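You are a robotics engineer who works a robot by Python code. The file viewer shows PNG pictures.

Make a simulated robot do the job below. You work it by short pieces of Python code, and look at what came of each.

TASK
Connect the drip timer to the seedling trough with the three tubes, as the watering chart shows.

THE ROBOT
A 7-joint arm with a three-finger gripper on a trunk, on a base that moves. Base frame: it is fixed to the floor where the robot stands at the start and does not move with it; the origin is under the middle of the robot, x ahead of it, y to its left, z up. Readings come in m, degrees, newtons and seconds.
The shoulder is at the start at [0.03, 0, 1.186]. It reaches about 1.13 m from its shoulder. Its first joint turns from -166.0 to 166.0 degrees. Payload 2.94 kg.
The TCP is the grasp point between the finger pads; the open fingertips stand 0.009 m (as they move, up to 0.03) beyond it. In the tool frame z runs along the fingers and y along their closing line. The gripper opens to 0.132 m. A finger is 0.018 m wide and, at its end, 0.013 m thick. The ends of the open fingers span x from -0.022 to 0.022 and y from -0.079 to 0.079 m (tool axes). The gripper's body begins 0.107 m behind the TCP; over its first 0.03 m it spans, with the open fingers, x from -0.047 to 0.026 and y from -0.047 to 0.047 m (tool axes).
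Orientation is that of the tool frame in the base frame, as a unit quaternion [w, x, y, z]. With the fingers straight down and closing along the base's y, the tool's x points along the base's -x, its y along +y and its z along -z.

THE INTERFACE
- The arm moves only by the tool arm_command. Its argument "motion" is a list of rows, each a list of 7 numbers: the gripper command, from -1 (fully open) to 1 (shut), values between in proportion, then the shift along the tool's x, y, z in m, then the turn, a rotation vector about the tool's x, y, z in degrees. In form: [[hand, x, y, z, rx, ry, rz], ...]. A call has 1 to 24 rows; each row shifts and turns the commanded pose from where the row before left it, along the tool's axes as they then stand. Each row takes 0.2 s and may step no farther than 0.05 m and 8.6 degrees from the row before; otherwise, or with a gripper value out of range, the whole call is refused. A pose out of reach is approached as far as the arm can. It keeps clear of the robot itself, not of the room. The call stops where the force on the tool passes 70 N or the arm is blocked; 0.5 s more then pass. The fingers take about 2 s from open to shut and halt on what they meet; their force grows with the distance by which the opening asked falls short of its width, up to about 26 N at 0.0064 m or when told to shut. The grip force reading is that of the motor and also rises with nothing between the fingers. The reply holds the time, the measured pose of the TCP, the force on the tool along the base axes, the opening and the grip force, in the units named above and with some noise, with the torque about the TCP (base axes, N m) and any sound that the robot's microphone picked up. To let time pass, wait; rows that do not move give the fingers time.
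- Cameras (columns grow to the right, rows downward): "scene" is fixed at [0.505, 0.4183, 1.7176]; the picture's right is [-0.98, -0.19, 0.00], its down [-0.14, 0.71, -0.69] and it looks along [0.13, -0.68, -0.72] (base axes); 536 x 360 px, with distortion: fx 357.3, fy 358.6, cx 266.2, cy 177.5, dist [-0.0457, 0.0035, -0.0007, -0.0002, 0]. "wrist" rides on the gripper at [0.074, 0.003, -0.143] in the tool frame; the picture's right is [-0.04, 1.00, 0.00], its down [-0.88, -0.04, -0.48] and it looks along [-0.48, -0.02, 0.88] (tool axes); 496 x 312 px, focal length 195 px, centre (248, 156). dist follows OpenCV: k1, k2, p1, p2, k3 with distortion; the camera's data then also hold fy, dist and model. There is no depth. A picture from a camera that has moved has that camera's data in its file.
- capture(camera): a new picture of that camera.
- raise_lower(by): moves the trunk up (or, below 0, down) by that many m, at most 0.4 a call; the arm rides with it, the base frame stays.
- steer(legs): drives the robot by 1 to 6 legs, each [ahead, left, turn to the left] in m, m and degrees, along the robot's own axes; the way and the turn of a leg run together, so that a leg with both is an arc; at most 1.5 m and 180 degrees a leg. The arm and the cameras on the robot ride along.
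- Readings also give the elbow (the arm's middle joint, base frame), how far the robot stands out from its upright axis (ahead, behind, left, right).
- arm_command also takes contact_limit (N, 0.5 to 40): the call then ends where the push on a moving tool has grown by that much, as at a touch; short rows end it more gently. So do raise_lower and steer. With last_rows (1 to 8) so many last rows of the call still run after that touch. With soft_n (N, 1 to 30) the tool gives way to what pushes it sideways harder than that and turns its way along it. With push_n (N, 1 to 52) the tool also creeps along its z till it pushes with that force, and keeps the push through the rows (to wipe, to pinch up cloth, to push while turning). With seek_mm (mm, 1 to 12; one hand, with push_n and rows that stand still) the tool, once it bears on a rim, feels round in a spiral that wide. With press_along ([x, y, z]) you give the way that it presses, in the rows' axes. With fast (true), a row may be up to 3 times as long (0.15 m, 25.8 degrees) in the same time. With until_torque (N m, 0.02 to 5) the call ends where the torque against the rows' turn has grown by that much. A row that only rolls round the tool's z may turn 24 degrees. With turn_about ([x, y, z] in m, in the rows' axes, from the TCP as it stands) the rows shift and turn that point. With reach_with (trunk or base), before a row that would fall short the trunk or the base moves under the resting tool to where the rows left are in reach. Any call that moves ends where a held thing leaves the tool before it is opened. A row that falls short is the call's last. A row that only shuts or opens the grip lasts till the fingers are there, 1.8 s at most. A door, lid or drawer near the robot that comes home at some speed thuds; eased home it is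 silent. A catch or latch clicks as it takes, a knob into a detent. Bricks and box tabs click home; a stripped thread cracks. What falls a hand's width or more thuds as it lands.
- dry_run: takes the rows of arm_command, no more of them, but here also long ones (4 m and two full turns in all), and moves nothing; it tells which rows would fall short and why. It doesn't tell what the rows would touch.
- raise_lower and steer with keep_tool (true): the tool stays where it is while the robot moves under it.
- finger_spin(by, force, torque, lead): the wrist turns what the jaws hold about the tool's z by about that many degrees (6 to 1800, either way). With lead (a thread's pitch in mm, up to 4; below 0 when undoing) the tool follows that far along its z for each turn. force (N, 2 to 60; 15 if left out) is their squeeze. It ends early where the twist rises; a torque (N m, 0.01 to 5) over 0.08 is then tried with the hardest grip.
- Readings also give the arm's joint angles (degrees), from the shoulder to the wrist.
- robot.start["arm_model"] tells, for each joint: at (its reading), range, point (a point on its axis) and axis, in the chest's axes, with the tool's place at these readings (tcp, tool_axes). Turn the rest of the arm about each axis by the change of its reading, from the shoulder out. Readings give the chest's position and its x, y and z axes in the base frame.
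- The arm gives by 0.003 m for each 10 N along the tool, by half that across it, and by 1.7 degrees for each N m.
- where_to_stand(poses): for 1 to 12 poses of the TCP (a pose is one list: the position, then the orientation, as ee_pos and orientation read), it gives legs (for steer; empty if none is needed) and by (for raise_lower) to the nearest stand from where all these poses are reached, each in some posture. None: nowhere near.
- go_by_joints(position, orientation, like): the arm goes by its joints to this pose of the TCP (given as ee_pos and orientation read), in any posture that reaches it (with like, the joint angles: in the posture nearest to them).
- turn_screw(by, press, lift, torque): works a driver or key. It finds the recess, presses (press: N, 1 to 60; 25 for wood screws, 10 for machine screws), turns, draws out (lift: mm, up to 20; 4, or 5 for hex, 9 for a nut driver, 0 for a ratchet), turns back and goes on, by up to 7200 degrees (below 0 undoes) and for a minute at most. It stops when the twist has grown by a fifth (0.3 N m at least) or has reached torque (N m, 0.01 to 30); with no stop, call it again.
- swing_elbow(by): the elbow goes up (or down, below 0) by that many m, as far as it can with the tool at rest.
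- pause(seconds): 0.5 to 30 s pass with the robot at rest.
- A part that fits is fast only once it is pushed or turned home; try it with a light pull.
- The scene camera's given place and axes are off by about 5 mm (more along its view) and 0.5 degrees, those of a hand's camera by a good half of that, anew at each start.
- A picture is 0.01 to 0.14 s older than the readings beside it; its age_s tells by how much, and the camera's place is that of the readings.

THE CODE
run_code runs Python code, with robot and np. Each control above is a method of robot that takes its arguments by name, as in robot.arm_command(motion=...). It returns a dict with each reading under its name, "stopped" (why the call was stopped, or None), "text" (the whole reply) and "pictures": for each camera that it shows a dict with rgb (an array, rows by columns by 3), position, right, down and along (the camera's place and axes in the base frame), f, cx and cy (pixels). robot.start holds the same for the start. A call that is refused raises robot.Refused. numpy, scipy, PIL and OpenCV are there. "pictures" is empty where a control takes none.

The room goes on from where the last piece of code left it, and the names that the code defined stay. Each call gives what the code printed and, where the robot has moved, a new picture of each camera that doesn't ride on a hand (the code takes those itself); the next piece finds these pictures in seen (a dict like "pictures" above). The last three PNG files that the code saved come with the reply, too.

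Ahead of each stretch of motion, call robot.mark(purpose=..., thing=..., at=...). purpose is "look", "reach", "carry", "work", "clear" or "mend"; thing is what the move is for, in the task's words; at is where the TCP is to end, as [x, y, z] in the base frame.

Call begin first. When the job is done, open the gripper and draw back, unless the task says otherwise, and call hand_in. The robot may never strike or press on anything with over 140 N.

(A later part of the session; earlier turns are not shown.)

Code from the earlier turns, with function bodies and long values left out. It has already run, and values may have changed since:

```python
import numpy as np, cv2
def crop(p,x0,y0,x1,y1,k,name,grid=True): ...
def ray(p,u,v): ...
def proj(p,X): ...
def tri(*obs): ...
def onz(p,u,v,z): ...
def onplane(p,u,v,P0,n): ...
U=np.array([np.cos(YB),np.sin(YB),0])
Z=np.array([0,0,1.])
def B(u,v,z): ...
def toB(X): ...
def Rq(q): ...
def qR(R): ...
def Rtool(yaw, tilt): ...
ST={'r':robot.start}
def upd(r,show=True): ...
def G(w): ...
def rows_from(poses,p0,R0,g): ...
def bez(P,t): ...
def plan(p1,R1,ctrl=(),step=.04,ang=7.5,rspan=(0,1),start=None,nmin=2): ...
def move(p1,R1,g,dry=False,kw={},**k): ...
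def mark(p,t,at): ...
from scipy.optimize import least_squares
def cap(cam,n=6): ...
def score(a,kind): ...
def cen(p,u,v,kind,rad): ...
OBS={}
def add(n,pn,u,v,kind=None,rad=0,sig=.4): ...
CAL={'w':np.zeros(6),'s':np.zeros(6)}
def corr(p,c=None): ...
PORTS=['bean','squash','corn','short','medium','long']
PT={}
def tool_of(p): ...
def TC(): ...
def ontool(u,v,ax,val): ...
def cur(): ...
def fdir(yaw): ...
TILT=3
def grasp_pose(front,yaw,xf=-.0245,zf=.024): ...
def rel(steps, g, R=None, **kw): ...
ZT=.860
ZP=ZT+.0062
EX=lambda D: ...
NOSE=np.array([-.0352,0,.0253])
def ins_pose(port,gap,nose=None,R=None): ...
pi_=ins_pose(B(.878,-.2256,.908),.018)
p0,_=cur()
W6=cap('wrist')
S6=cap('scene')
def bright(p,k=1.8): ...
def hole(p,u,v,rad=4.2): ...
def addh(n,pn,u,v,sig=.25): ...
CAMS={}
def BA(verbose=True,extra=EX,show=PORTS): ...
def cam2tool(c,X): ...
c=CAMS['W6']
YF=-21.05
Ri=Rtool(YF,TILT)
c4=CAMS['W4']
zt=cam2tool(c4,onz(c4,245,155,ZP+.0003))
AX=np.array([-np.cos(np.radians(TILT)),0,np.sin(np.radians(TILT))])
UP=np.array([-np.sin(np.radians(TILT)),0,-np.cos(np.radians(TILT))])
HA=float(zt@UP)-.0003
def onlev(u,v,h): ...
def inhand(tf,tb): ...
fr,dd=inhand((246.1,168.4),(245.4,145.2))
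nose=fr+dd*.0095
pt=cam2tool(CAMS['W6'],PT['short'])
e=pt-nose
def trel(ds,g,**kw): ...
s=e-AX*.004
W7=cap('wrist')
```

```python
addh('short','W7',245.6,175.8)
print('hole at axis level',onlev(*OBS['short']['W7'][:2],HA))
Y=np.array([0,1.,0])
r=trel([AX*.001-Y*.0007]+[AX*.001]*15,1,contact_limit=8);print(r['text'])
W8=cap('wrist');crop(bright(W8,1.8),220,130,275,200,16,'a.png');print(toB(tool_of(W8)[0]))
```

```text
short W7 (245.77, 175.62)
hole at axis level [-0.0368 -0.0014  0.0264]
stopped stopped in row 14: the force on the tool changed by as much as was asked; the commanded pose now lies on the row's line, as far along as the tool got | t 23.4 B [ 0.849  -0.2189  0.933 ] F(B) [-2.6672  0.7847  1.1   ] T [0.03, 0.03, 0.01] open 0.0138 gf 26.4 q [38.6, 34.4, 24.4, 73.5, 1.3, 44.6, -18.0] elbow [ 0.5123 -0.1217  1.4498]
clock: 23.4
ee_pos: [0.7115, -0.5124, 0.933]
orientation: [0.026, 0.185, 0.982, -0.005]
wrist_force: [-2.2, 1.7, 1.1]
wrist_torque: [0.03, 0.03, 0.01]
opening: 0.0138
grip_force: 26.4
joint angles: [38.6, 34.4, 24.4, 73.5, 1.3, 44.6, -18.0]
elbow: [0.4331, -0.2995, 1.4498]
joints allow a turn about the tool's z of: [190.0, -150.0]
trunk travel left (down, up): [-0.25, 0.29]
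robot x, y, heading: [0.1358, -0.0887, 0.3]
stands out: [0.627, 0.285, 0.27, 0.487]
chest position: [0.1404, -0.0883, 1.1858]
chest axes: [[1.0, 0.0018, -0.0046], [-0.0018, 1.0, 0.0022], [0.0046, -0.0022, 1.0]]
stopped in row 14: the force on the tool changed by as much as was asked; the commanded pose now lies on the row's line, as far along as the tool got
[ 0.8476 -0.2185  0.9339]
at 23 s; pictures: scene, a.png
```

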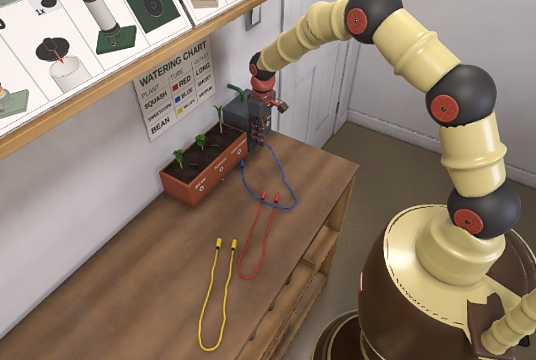

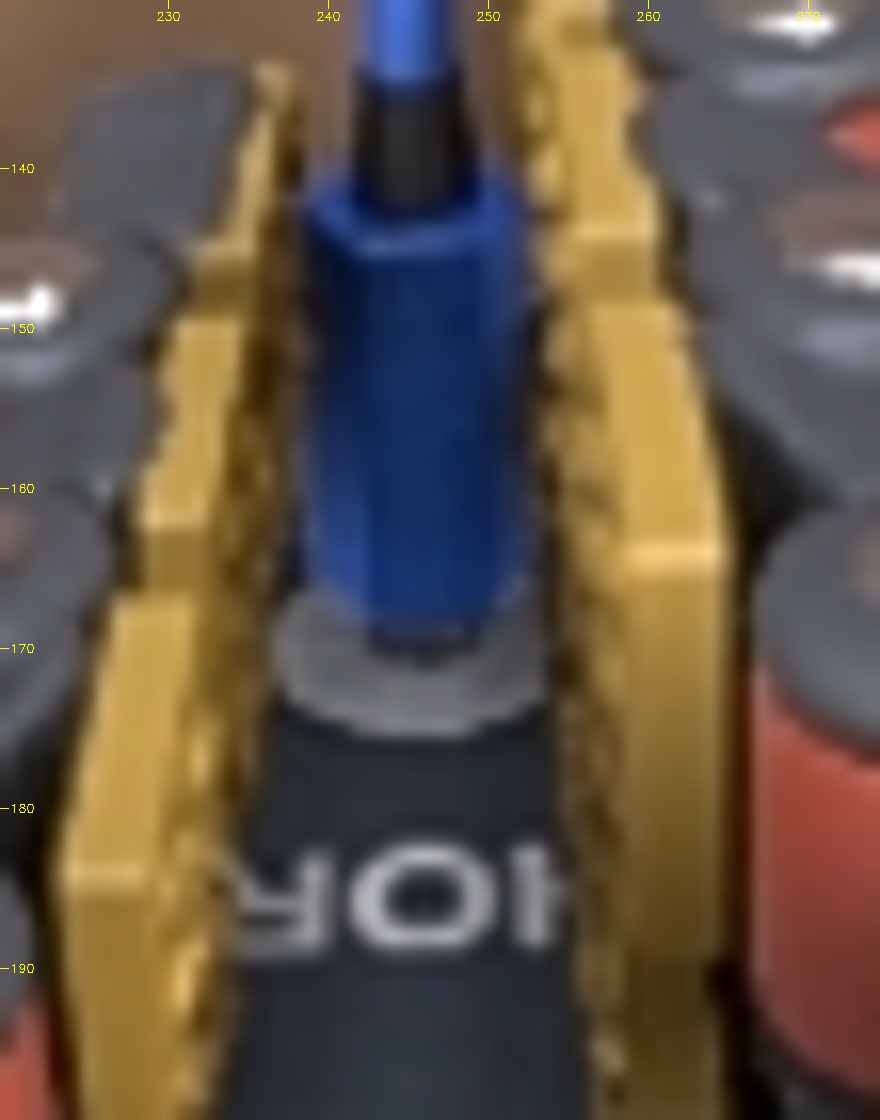

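```python
mark('work','blue tube',cur()[0]+U*.004)
r=trel([AX*.001]*9,1,contact_limit=18);print(r['text'])
W9=cap('wrist');crop(bright(W9,2.2),220,130,275,200,16,'a.png');print(toB(tool_of(W9)[0]))
```

```text
stopped None | t 25.6 B [ 0.8536 -0.2189  0.9323] F(B) [-9.4655  0.6028  3.    ] T [0.07, 0.11, 0.04] open 0.0138 gf 26.0 q [38.4, 35.8, 23.7, 71.9, 1.1, 46.0, -17.7] elbow [ 0.5134 -0.1193  1.4454]
clock: 25.6
ee_pos: [0.7158, -0.514, 0.9323]
orientation: [0.022, 0.186, 0.982, -0.004]
wrist_force: [-8.6, 4.0, 3.0]
wrist_torque: [0.07, 0.11, 0.04]
opening: 0.0138
grip_force: 26.0
joint angles: [38.4, 35.8, 23.7, 71.9, 1.1, 46.0, -17.7]
elbow: [0.435, -0.2976, 1.4454]
joints allow a turn about the tool's z of: [190.0, -150.0]
trunk travel left (down, up): [-0.25, 0.29]
robot x, y, heading: [0.1358, -0.0887, 0.3]
stands out: [0.634, 0.285, 0.271, 0.49]
chest position: [0.1377, -0.0869, 1.1861]
chest axes: [[1.0, 0.0017, -0.0032], [-0.0017, 1.0, 0.0016], [0.0032, -0.0016, 1.0]]
heard: snap
[ 0.8522 -0.219   0.9336]
at 26 s; pictures: scene, a.png
```

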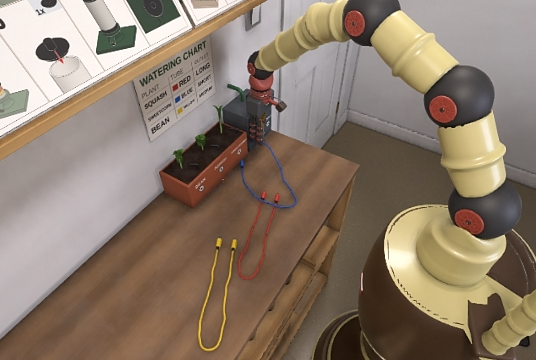

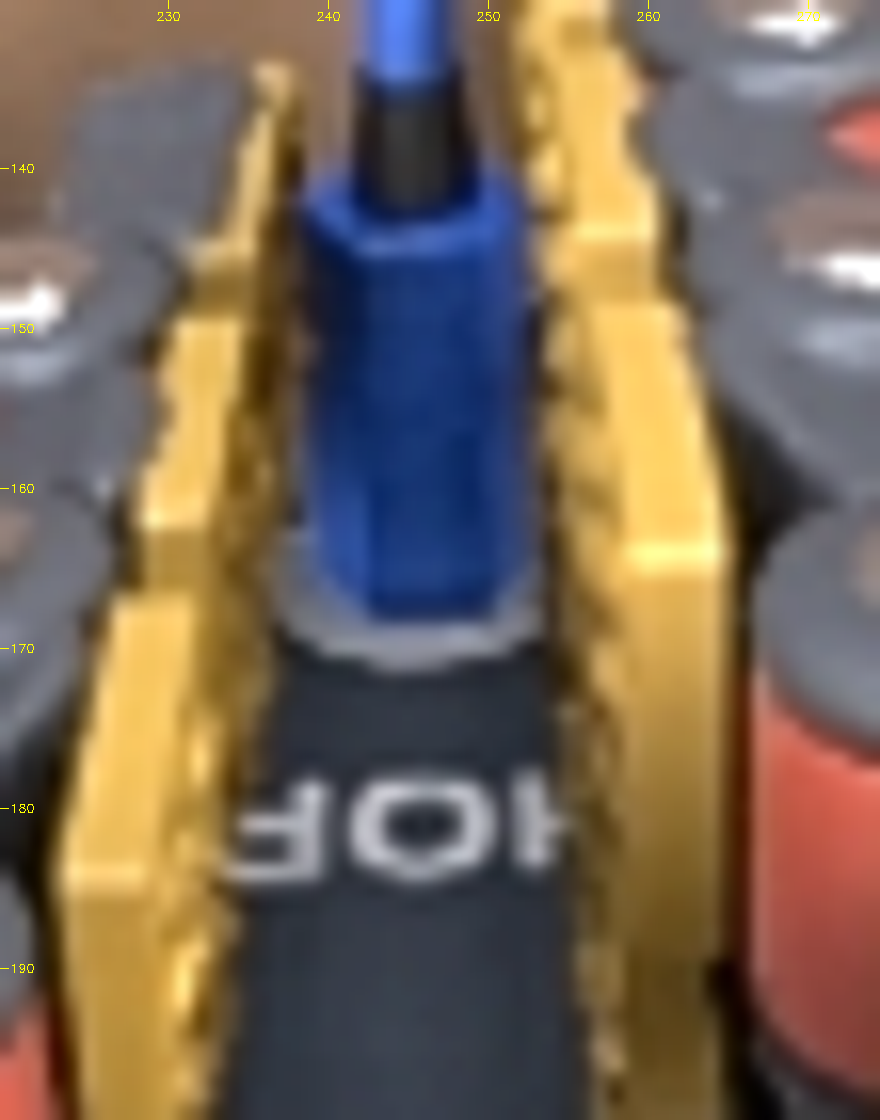

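```python
r=trel([-AX*.003,-AX*.003,-AX*.001,AX*0,AX*0],1);print(r['text'].split('\n')[-3:])
W10=cap('wrist');crop(bright(W10,2.2),220,130,275,200,12,'a.png');crop(bright(W10,1.3),0,0,496,312,3,'b.png');print(toB(tool_of(W10)[0]))
```

```text
stopped None | t 26.6 B [ 0.8533 -0.2188  0.9319] F(B) [ 5.4008 -0.363  -2.    ] T [-0.04, -0.12, 0.0] open 0.0138 gf 25.6 q [38.5, 34.5, 24.3, 73.3, 1.3, 44.4, -18.0] elbow [ 0.5092 -0.1182  1.453 ]
['stands out: [0.63, 0.285, 0.27, 0.488]', 'chest position: [0.1431, -0.089, 1.1836]', 'chest axes: [[1.0, 0.0018, -0.006], [-0.0018, 1.0, 0.003], [0.006, -0.003, 1.0]]']
[ 0.852  -0.2204  0.9334]
at 27 s; pictures: scene, a.png, b.png
```

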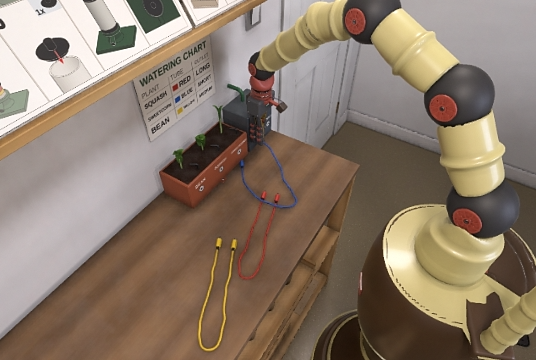

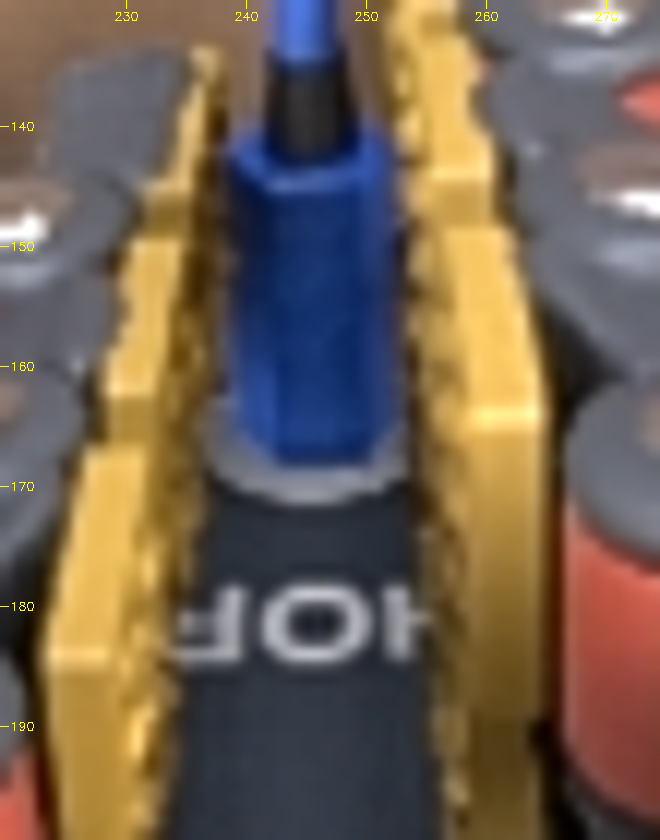

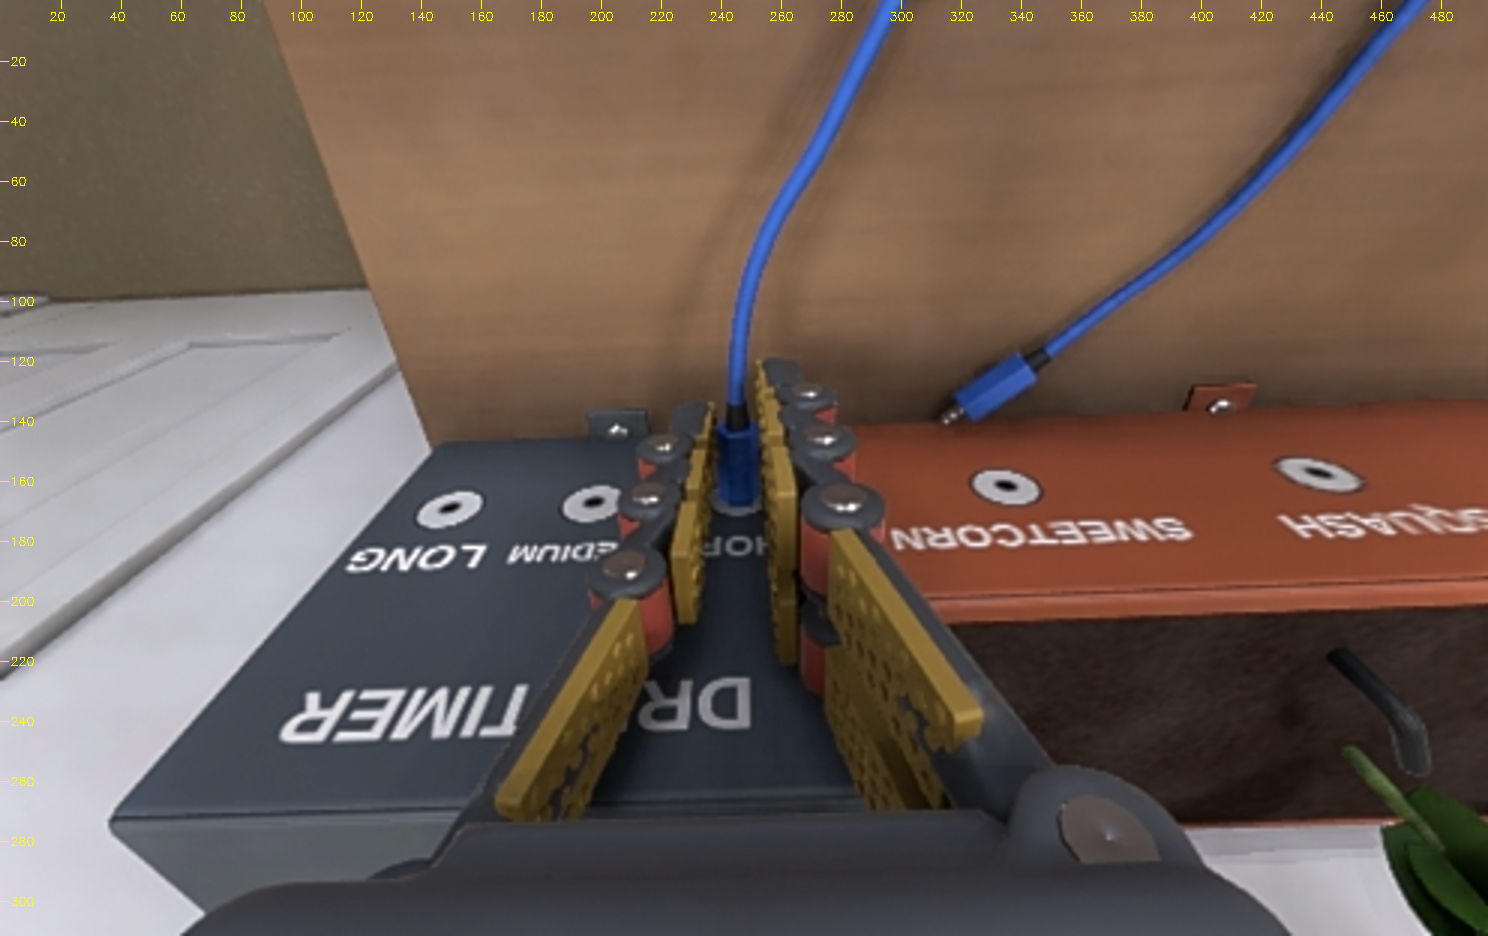

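```python
for a in[('medium',197.5,167.2),('long',149.5,169),('corn',335,161.7),('squash',439,157.3)]: addh(a[0],'W10',*a[1:])
add('screw','W10',407,135,sig=.7)
BA()
crop(bright(W10,1.5),300,100,370,155,16,'a.png')
S10=cap('scene');crop(S10,200,120,320,240,9,'b.png')
```

```text
medium W10 (197.52, 166.91)
long W10 (149.55, 168.84)
corn W10 (334.92, 161.41)
squash W10 (439.14, 157.19)
cost 9.756096331040961 w [ 0.0015 -0.0037  0.0013] [-0.0782  0.3568 -0.1049] s [-0.0008  0.0034 -0.0095] [-0.0177  0.0766 -0.1608]
bean [0.8751 0.0664 0.9094] [0.0006 0.0007 0.0017]
squash [ 0.8756 -0.0336  0.9094] [0.0006 0.0006 0.0017]
corn [ 0.876  -0.1336  0.9094] [0.0006 0.0006 0.0017]
short [ 0.8766 -0.2206  0.9093] [0.001  0.001  0.0021]
medium [ 0.8768 -0.2685  0.9093] [0.001  0.0013 0.0021]
long [ 0.8771 -0.3165  0.9093] [0.001  0.0017 0.0022]
at 27 s; pictures: a.png, b.png
```

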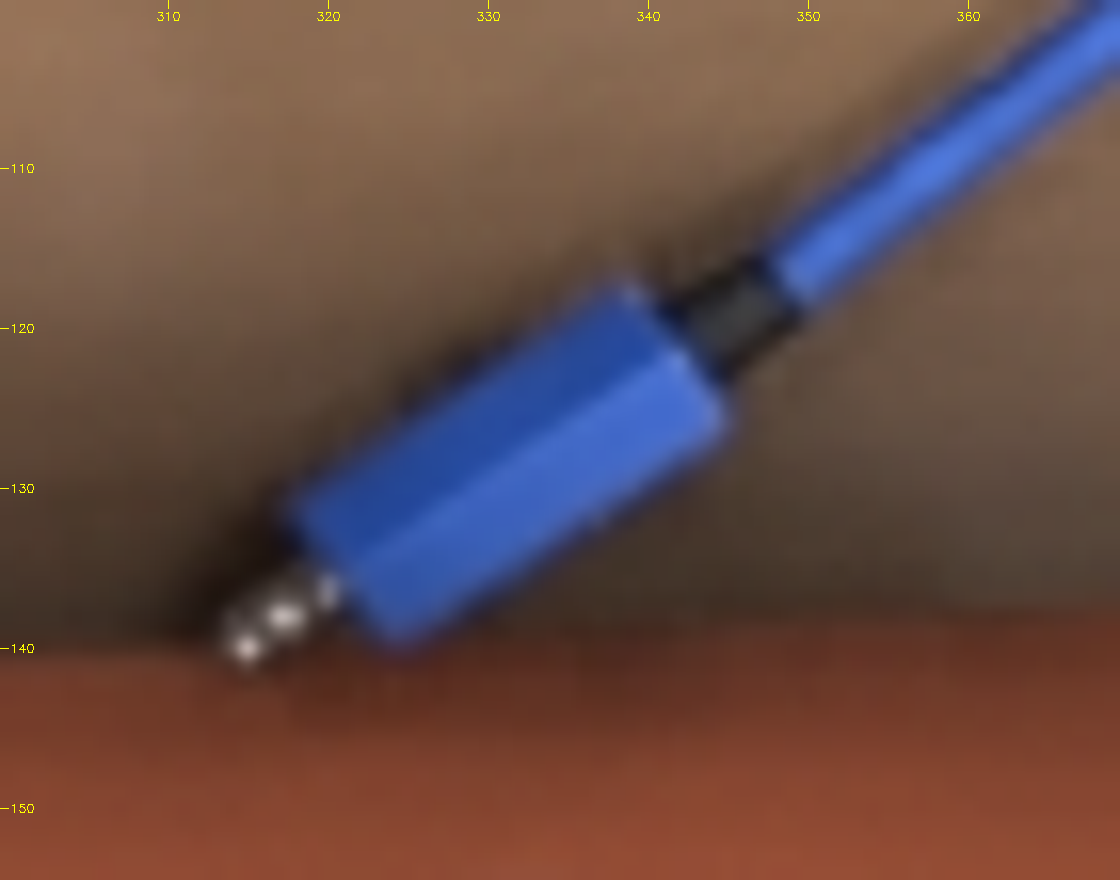

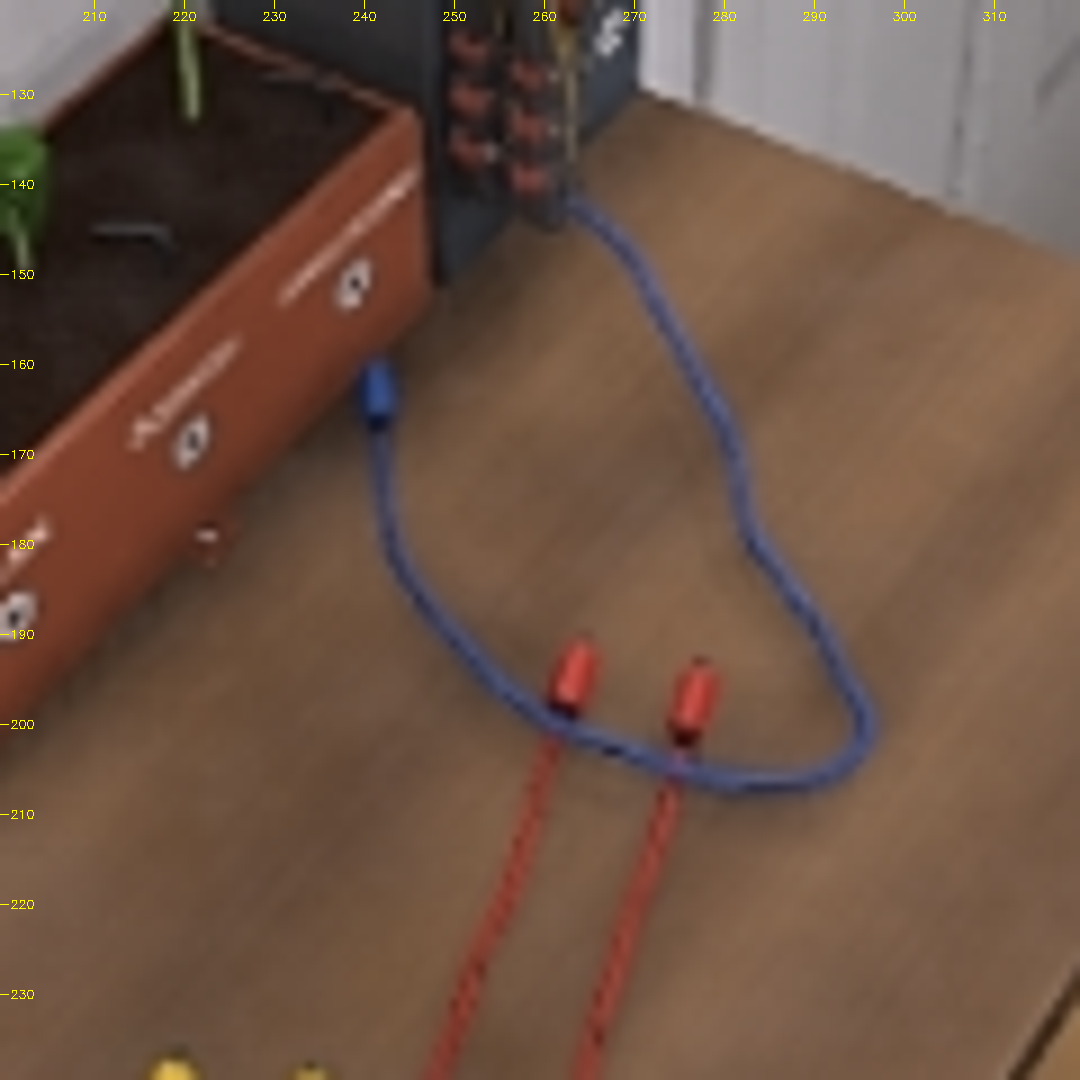

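```python
def plug_from_top(c,tf,tb):
    a=onz(c,*tf,ZP+.0062)-Z*.0062;b=onz(c,*tb,ZP+.0062)-Z*.0062;d=a-b;yaw=np.degrees(np.arctan2(d[1],d[0]))
    print('front',toB(a),'back',toB(b),'len',np.linalg.norm(d),'yaw',yaw,'bench',yaw+21.3);return (a+b)/2+fdir(yaw)*.0128,yaw
c=CAMS['W10']
fr1,yw1=plug_from_top(c,(322.9,137.8),(343.3,123.8))
s=score(W10['rgb'],'b');tube=[]
for v in range(112,0,-10):
    row=s[v,340:496];w=np.clip(row-20,0,None);u=340+(w*np.arange(len(w))).sum()/w.sum();tube.append(onz(c,u,v,ZT+.004));print(v,round(u,1),toB(tube[-1]))
for uv in[(242.3,177),(247,187),(260,199),(275,205),(288,206),(295,201),(290,187),(282,176)]:print(toB(onz(corr(S10),*uv,ZT+.005)))
```

```text
front [ 0.8688 -0.1342  0.8662] back [ 0.8529 -0.115   0.8662] len 0.02494110638352533 yaw -71.65522955030427 bench -50.35522955030427
112 355.2 [ 0.8433 -0.1008  0.864 ]
102 368.4 [ 0.8329 -0.0896  0.864 ]
92 382.5 [ 0.8231 -0.078   0.864 ]
82 395.7 [ 0.8137 -0.068   0.864 ]
72 407.0 [ 0.8047 -0.0603  0.864 ]
62 417.5 [ 0.7961 -0.0537  0.864 ]
52 427.0 [ 0.7879 -0.0483  0.864 ]
42 435.9 [ 0.7801 -0.0438  0.864 ]
32 444.5 [ 0.7725 -0.0397  0.864 ]
22 452.8 [ 0.7654 -0.0361  0.864 ]
12 461.1 [ 0.7585 -0.0326  0.864 ]
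2 470.3 [ 0.7519 -0.0286  0.864 ]
[ 0.8224 -0.0743  0.865 ]
[ 0.7837 -0.0457  0.865 ]
[ 0.7204 -0.0258  0.865 ]
[ 0.6679 -0.0305  0.865 ]
[ 0.6319 -0.0487  0.865 ]
[ 0.6235 -0.078   0.865 ]
[ 0.6661 -0.1209  0.865 ]
[ 0.7133 -0.1495  0.865 ]
at 27 s; pictures: none, as the robot has not moved
```

```python
ZG=.8905  # TCP height at which the fingertips touch the bench
p0,R0=cur()
mark('clear','blue tube',p0+Z*.03)
r=trel([AX*.001,AX*0],[G(.022)]*2)
Rg=Rtool(-69.3,TILT);pg=B(.828,-.084,ZG)
mark('reach','blue tube',pg)
p0,R0=cur()
r=move(pg+Z*.016,Rg,G(.02),ctrl=[p0+Z*.075-U*.012,B(.81,-.10,.99)],rspan=(.2,.85),step=.025)
W11=cap('wrist');crop(bright(W11,1.4),170,80,330,230,7,'a.png');print(toB(tool_of(W11)[0]))
```

```text
stopped None | t 27.6 B [ 0.8497 -0.2195  0.933 ] F(B) [ 1.0612  0.3064 -0.5   ] T [0.0, 0.02, 0.0] open 0.0224 gf 0.0 q [38.6, 34.5, 24.3, 73.2, 1.3, 44.5, -18.0] elbow [ 0.5079 -0.1212  1.4535]
stopped None | t 30.7 B [ 0.8269 -0.0813  0.9057] F(B) [0.2795 0.109  0.5   ] T [-0.02, -0.01, 0.02] open 0.0195 gf 0.0 q [26.2, 30.1, 28.6, 79.9, -3.1, 39.0, 45.4] elbow [ 0.5081 -0.0444  1.4598]
[ 0.8268 -0.0827  0.9063]
at 31 s; pictures: scene, a.png
```

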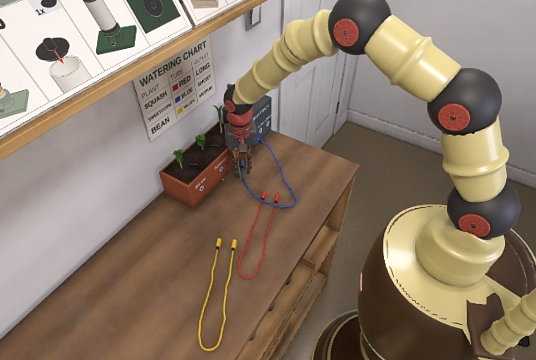

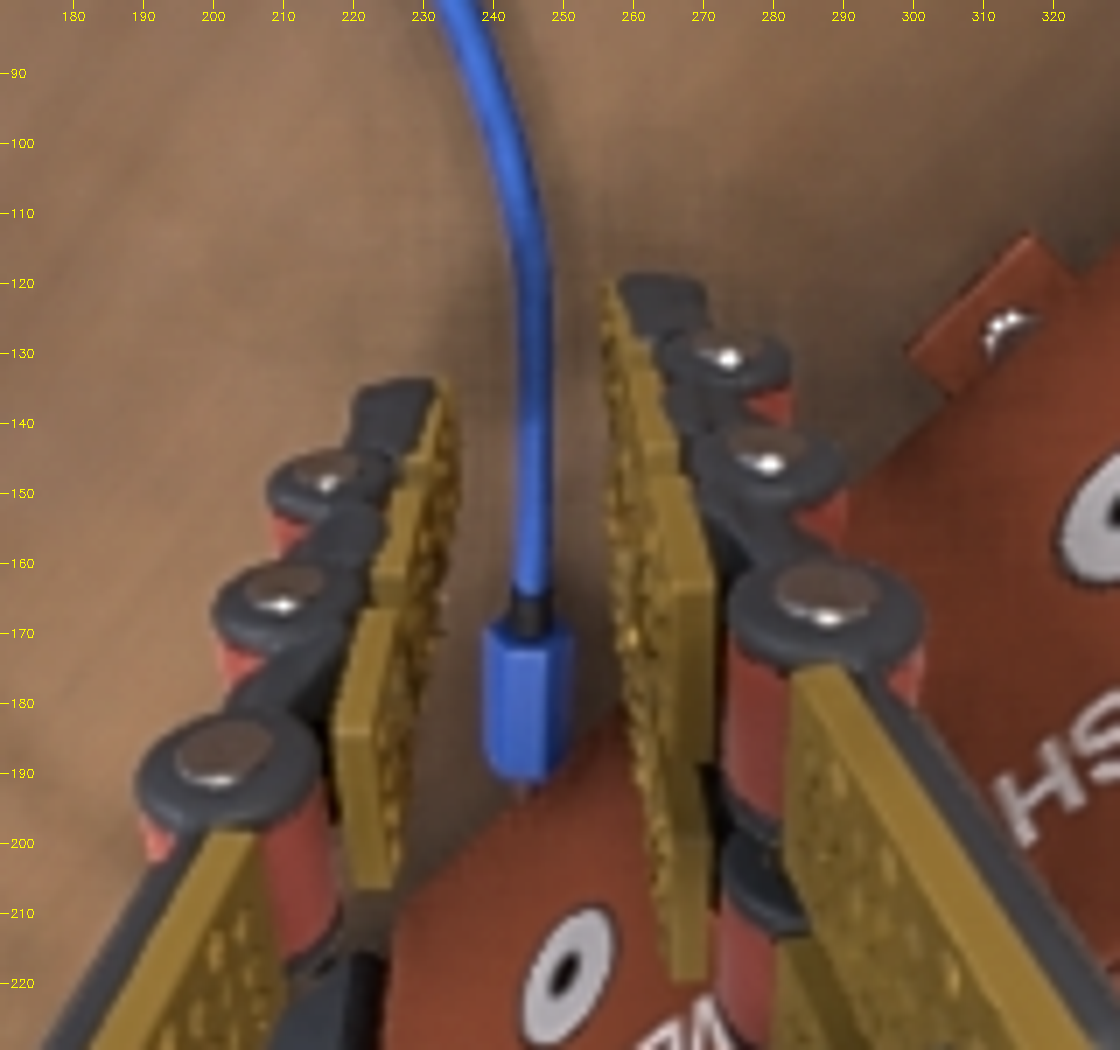

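```python
r=rel([-Z*.004]*3+[-Z*.001]*8,G(.013),contact_limit=3)
r=trel([AX*0]*2,1)
W12=cap('wrist');crop(bright(W12,1.4),190,100,300,210,8,'a.png');print(toB(tool_of(W12)[0]))
```

```text
stopped stopped in row 11: the force on the tool changed by as much as was asked; the commanded pose now lies on the row's line, as far along as the tool got | t 33.3 B [ 0.8276 -0.0824  0.8889] F(B) [ 0.0474 -0.9475  0.2   ] T [0.06, 0.01, 0.02] open 0.0127 gf 0.1 q [26.3, 31.5, 29.1, 79.3, -3.1, 37.8, 45.4] elbow [ 0.5133 -0.0474  1.4489]
stopped None | t 34.4 B [ 0.8275 -0.0825  0.889 ] F(B) [ 0.7248  0.0679 -0.1   ] T [-0.02, 0.0, 0.03] open 0.0035 gf 25.6 q [26.3, 31.6, 29.0, 79.3, -3.0, 37.9, 45.4] elbow [ 0.5133 -0.0474  1.4489]
[ 0.8282 -0.0827  0.8903]
at 34 s; pictures: scene, a.png
```

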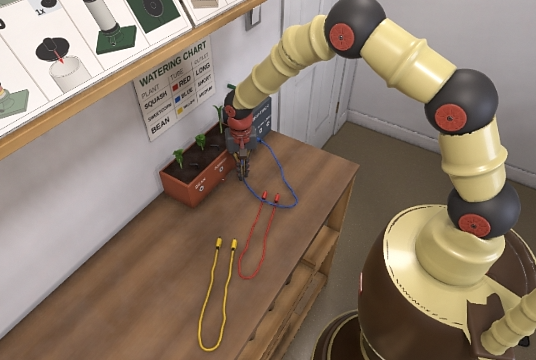

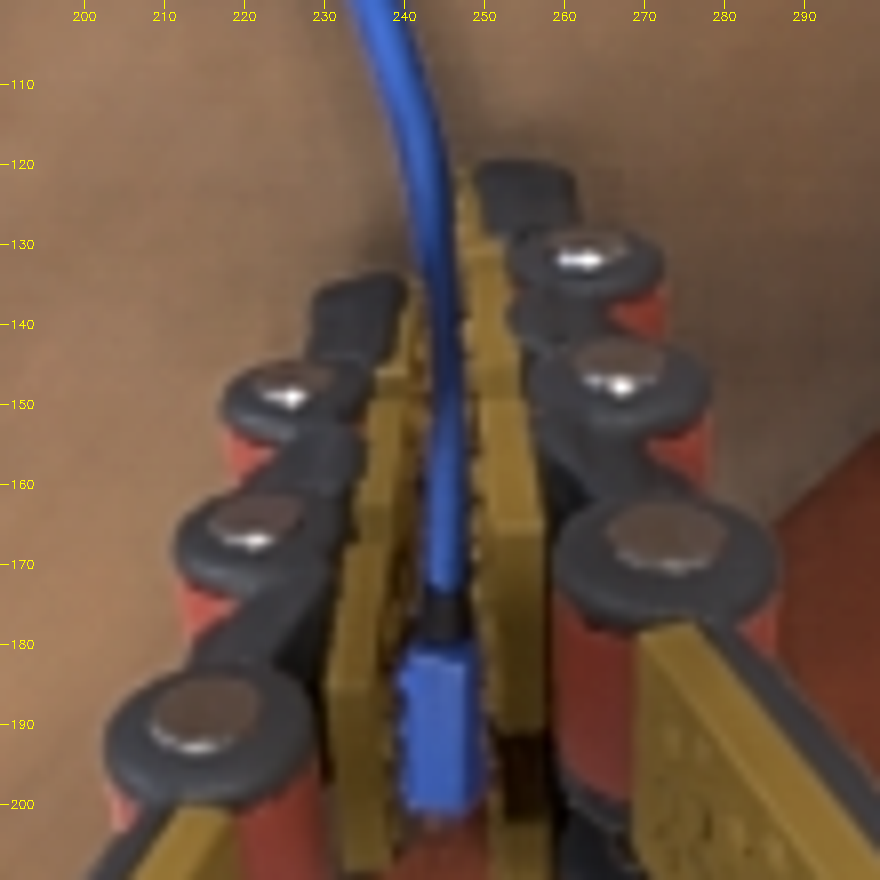

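```python
p0,R0=cur();p1=B(.776,-.120,ZG+.001)
mark('carry','blue tube',p1)
r=move(p1,Rtool(-21.3-20,TILT),1,ctrl=[B(.805,-.075,.945),B(.776,-.125,.955)],rspan=(.25,.85),step=.018)
W13=cap('wrist');S13=cap('scene');crop(bright(W13,1.2),0,0,496,312,3,'a.png');crop(S13,200,120,330,240,8,'b.png')
```

```text
stopped None | t 36.5 B [ 0.7754 -0.1173  0.8909] F(B) [ 0.1816 -0.4658  1.5   ] T [-0.04, -0.05, 0.02] open 0.0035 gf 26.6 q [30.8, 25.2, 32.2, 87.0, -0.8, 32.4, 11.6] elbow [ 0.4842 -0.0715  1.4715]
at 37 s; pictures: scene, a.png, b.png
```

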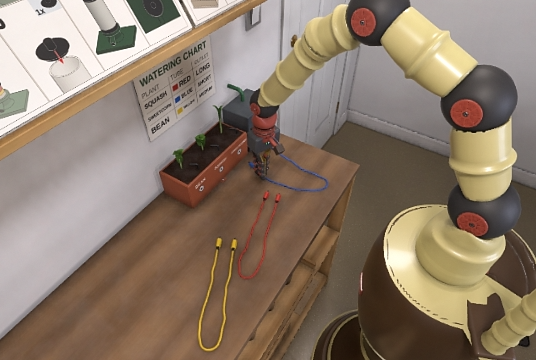

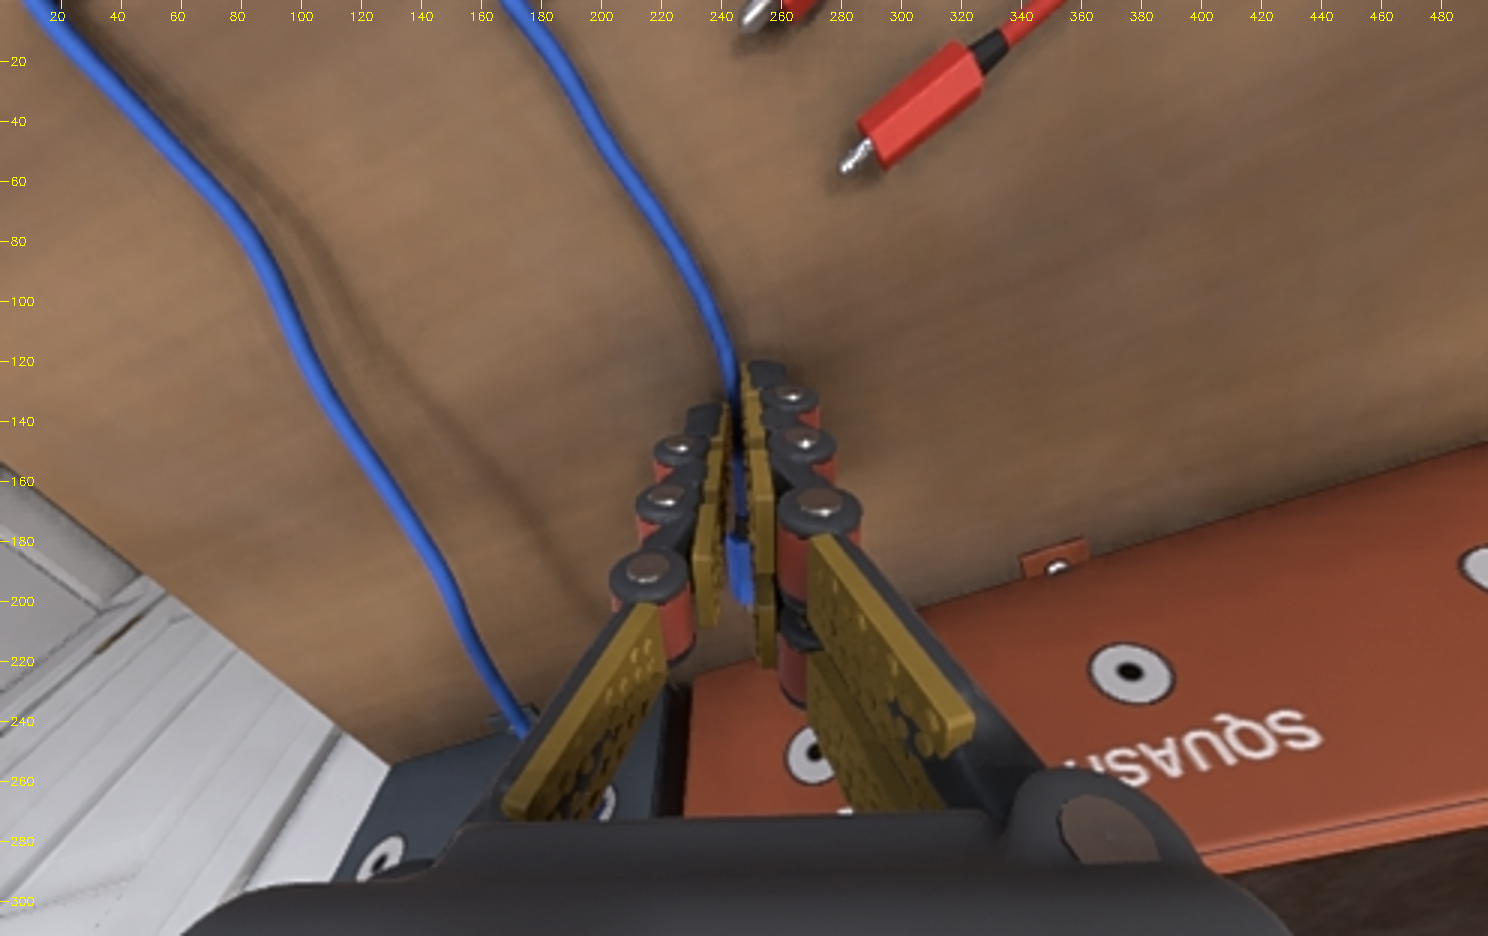

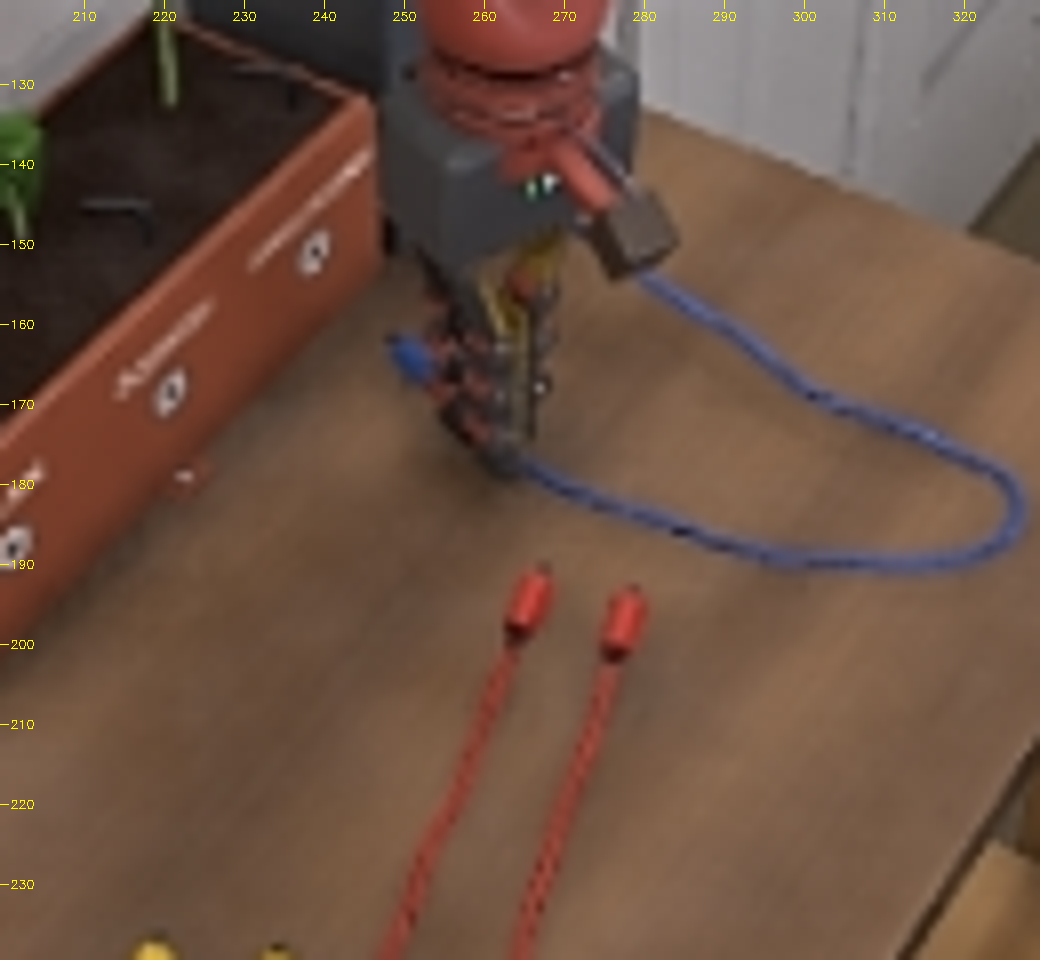

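```python
mark('reach','blue tube',B(.816,-.135,ZG))
r=rel([Z*.001,Z*.003],G(.027))
W14=cap('wrist');crop(bright(W14,1.3),200,130,300,230,11,'a.png');print(toB(tool_of(W14)[0]))
```

```text
stopped None | t 37.7 B [ 0.7755 -0.1173  0.8943] F(B) [-1.2223  0.3821 -0.8   ] T [-0.01, -0.02, -0.04] open 0.0264 gf 0.1 q [31.0, 24.7, 32.2, 87.4, -0.1, 32.4, 10.9] elbow [ 0.4845 -0.0687  1.4783]
[ 0.7744 -0.1189  0.8966]
at 38 s; pictures: scene, a.png
```

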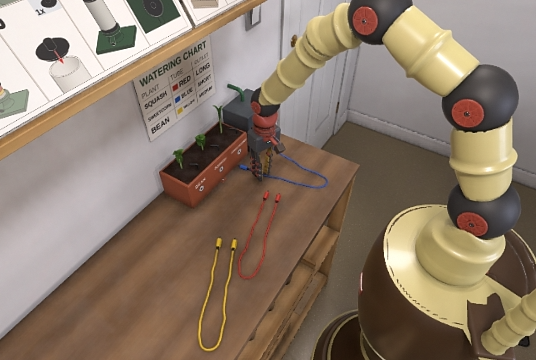

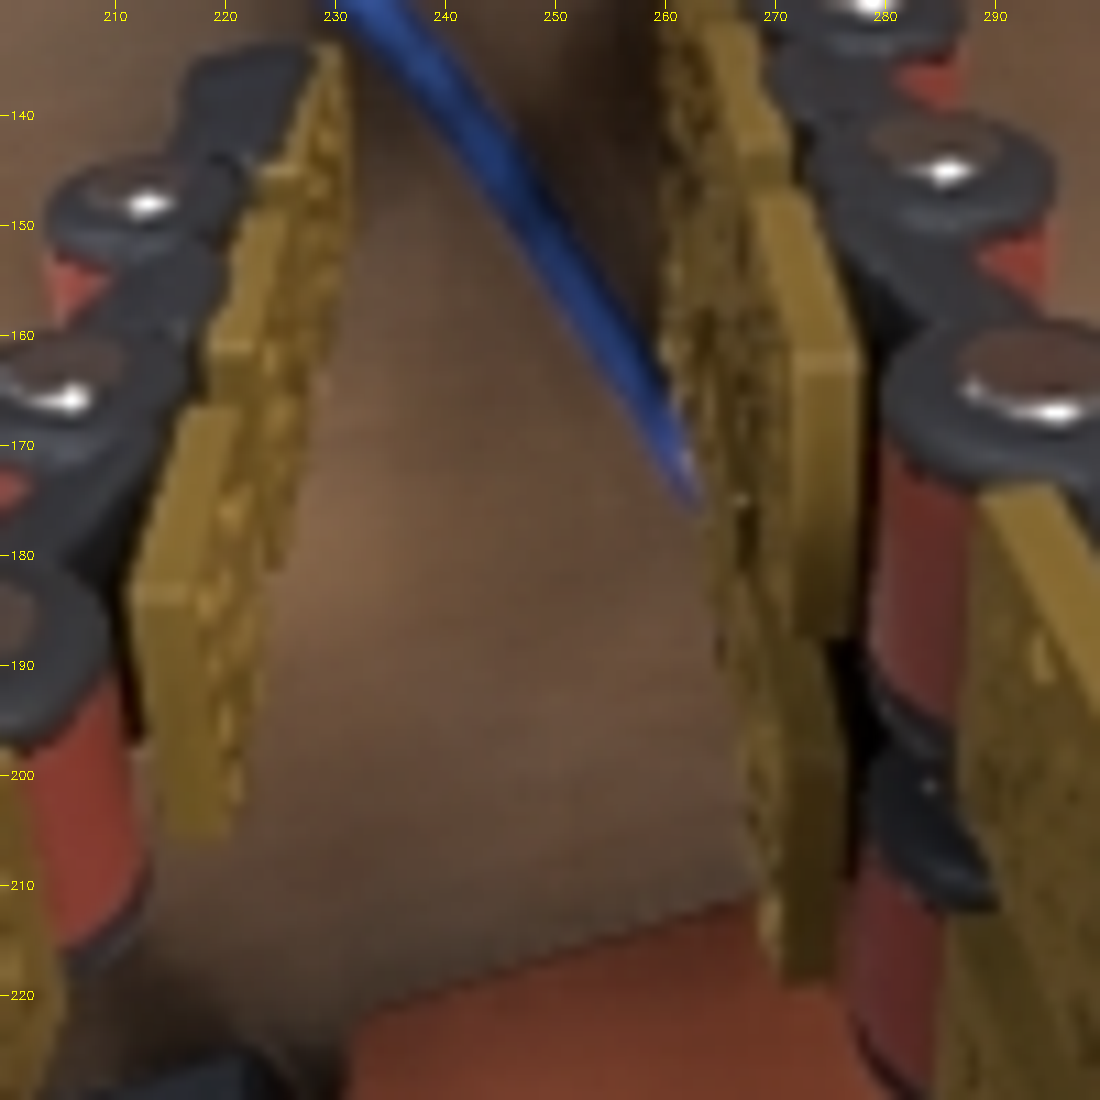

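```python
S14=cap('scene');crop(S14,225,145,290,195,16,'a.png');crop(bright(W14,1.2),0,0,496,312,3,'b.png')
print(cen(S14,244,167,'b',5))
```

```text
(np.float64(243.1), np.float64(166.8))
at 38 s; pictures: a.png, b.png
```

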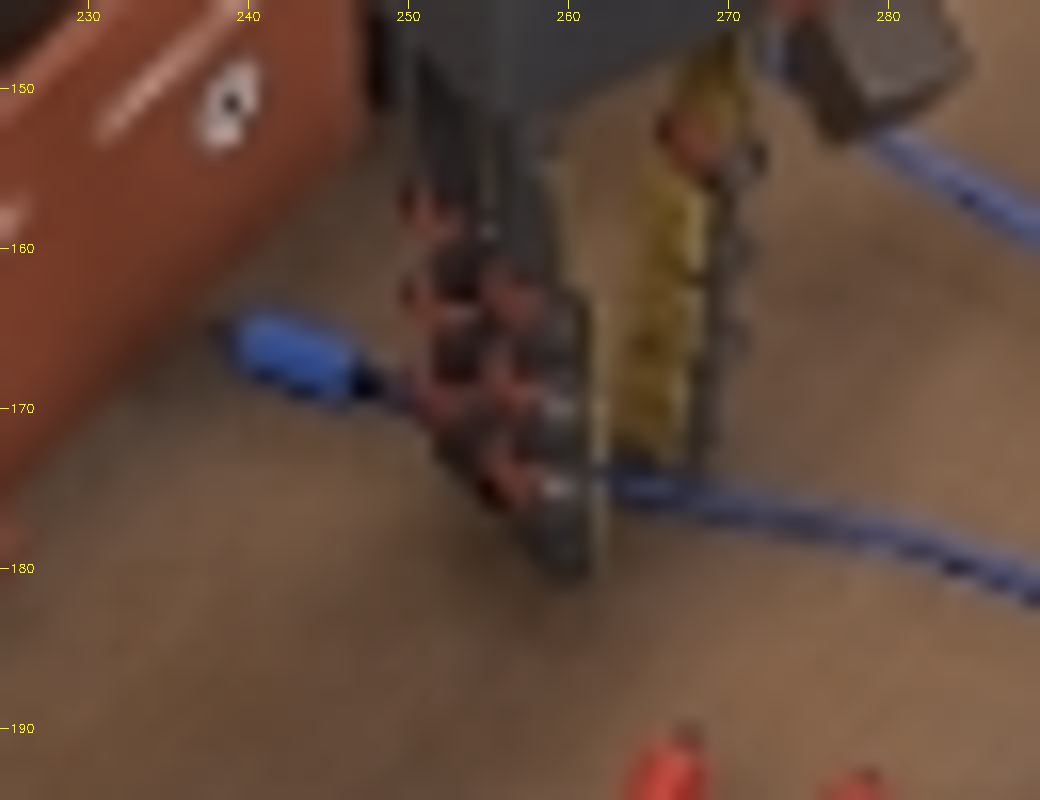

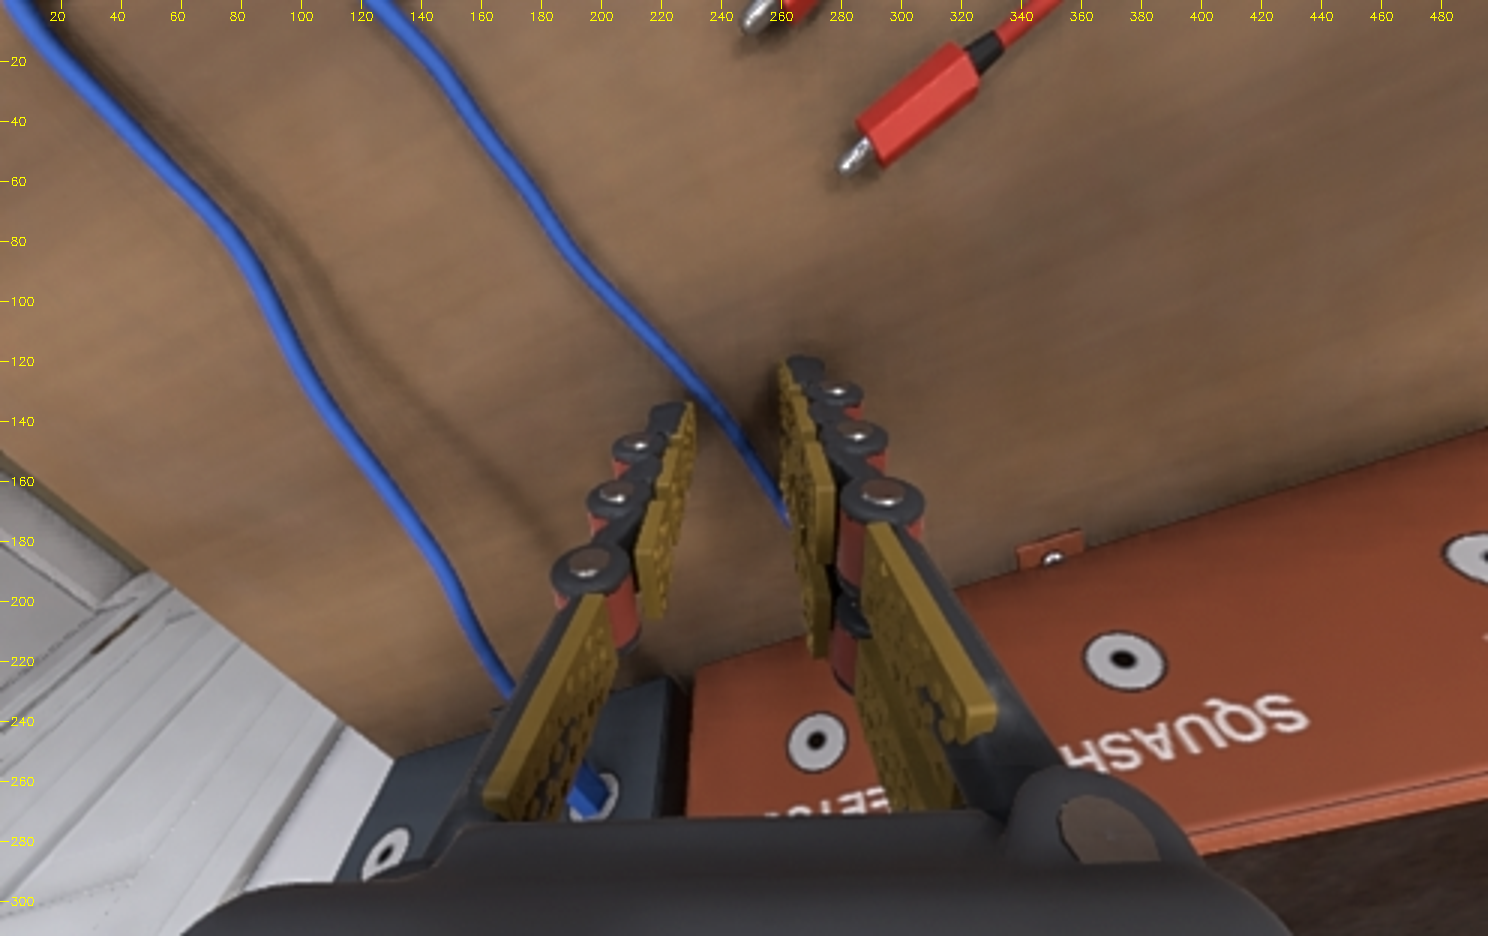

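```python
addh('corn','W14',271.8,246.3);addh('squash','W14',374,219.5);addh('long','W14',128.3,284.5,sig=.4);addh('squash','W13',376.2,223.3);add('screw','W14',350.5,186.3,sig=.7)
BA()
c=corr(S14);pc=onz(c,243,166.8,ZP);d=onz(c,239.3,165.7,ZP)-onz(c,247.5,168.5,ZP);yw=np.degrees(np.arctan2(d[1],d[0]));print(toB(pc),yw+21.3)
print([toB(onz(CAMS['W14'],*uv,ZT+.005)) for uv in[(233,130),(246,148),(260,170)]])
ZF=ZG-ZP  # height of the TCP over the plug axis
def grasp_pose(front,yaw,xf=-.0238):
    R=Rtool(yaw,TILT);p=front-R.apply([xf,0,.0255]);p[2]=ZG;return p,R
pg,Rg=grasp_pose(pc+fdir(yw)*.0128,yw);print(toB(pg))
p0,R0=cur()
r=move(pg+Z*.017,Rg,G(.026),ctrl=[p0+Z*.025],rspan=(.15,1),step=.015)
W15=cap('wrist');crop(bright(W15,1.4),200,100,300,200,11,'a.png');print(toB(tool_of(W15)[0]))
```

```text
corn W14 (271.72, 246.39)
squash W14 (374.01, 219.36)
long W14 (127.91, 284.45)
squash W13 (376.23, 223.51)
cost 11.6835427869595 w [ 0.0015 -0.0036  0.0014] [-0.0576  0.3628 -0.1073] s [-0.0008  0.0034 -0.0094] [-0.0153  0.0784 -0.1597]
bean [0.875  0.0664 0.9096] [0.0006 0.0006 0.0017]
squash [ 0.8755 -0.0335  0.9096] [0.0005 0.0005 0.0017]
corn [ 0.876  -0.1334  0.9096] [0.0006 0.0006 0.0017]
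short [ 0.8763 -0.2204  0.9097] [0.0009 0.0009 0.0019]
medium [ 0.8766 -0.2683  0.9097] [0.0009 0.0011 0.0019]
long [ 0.8768 -0.3161  0.9097] [0.0009 0.0014 0.0019]
[ 0.8474 -0.1143  0.8662] 7.157346837509667
[array([ 0.7605, -0.126 ,  0.865 ]), array([ 0.7827, -0.1223,  0.865 ]), array([ 0.8126, -0.1191,  0.865 ])]
[ 0.8352 -0.1158  0.8905]
stopped None | t 39.6 B [ 0.8342 -0.1147  0.9043] F(B) [-0.8385 -0.3269 -0.1   ] T [0.0, -0.03, -0.03] open 0.0264 gf 0.1 q [30.2, 31.3, 28.2, 78.4, 1.2, 38.9, -16.6] elbow [ 0.5124 -0.0713  1.4535]
[ 0.8355 -0.1155  0.9048]
at 40 s; pictures: scene, a.png
```

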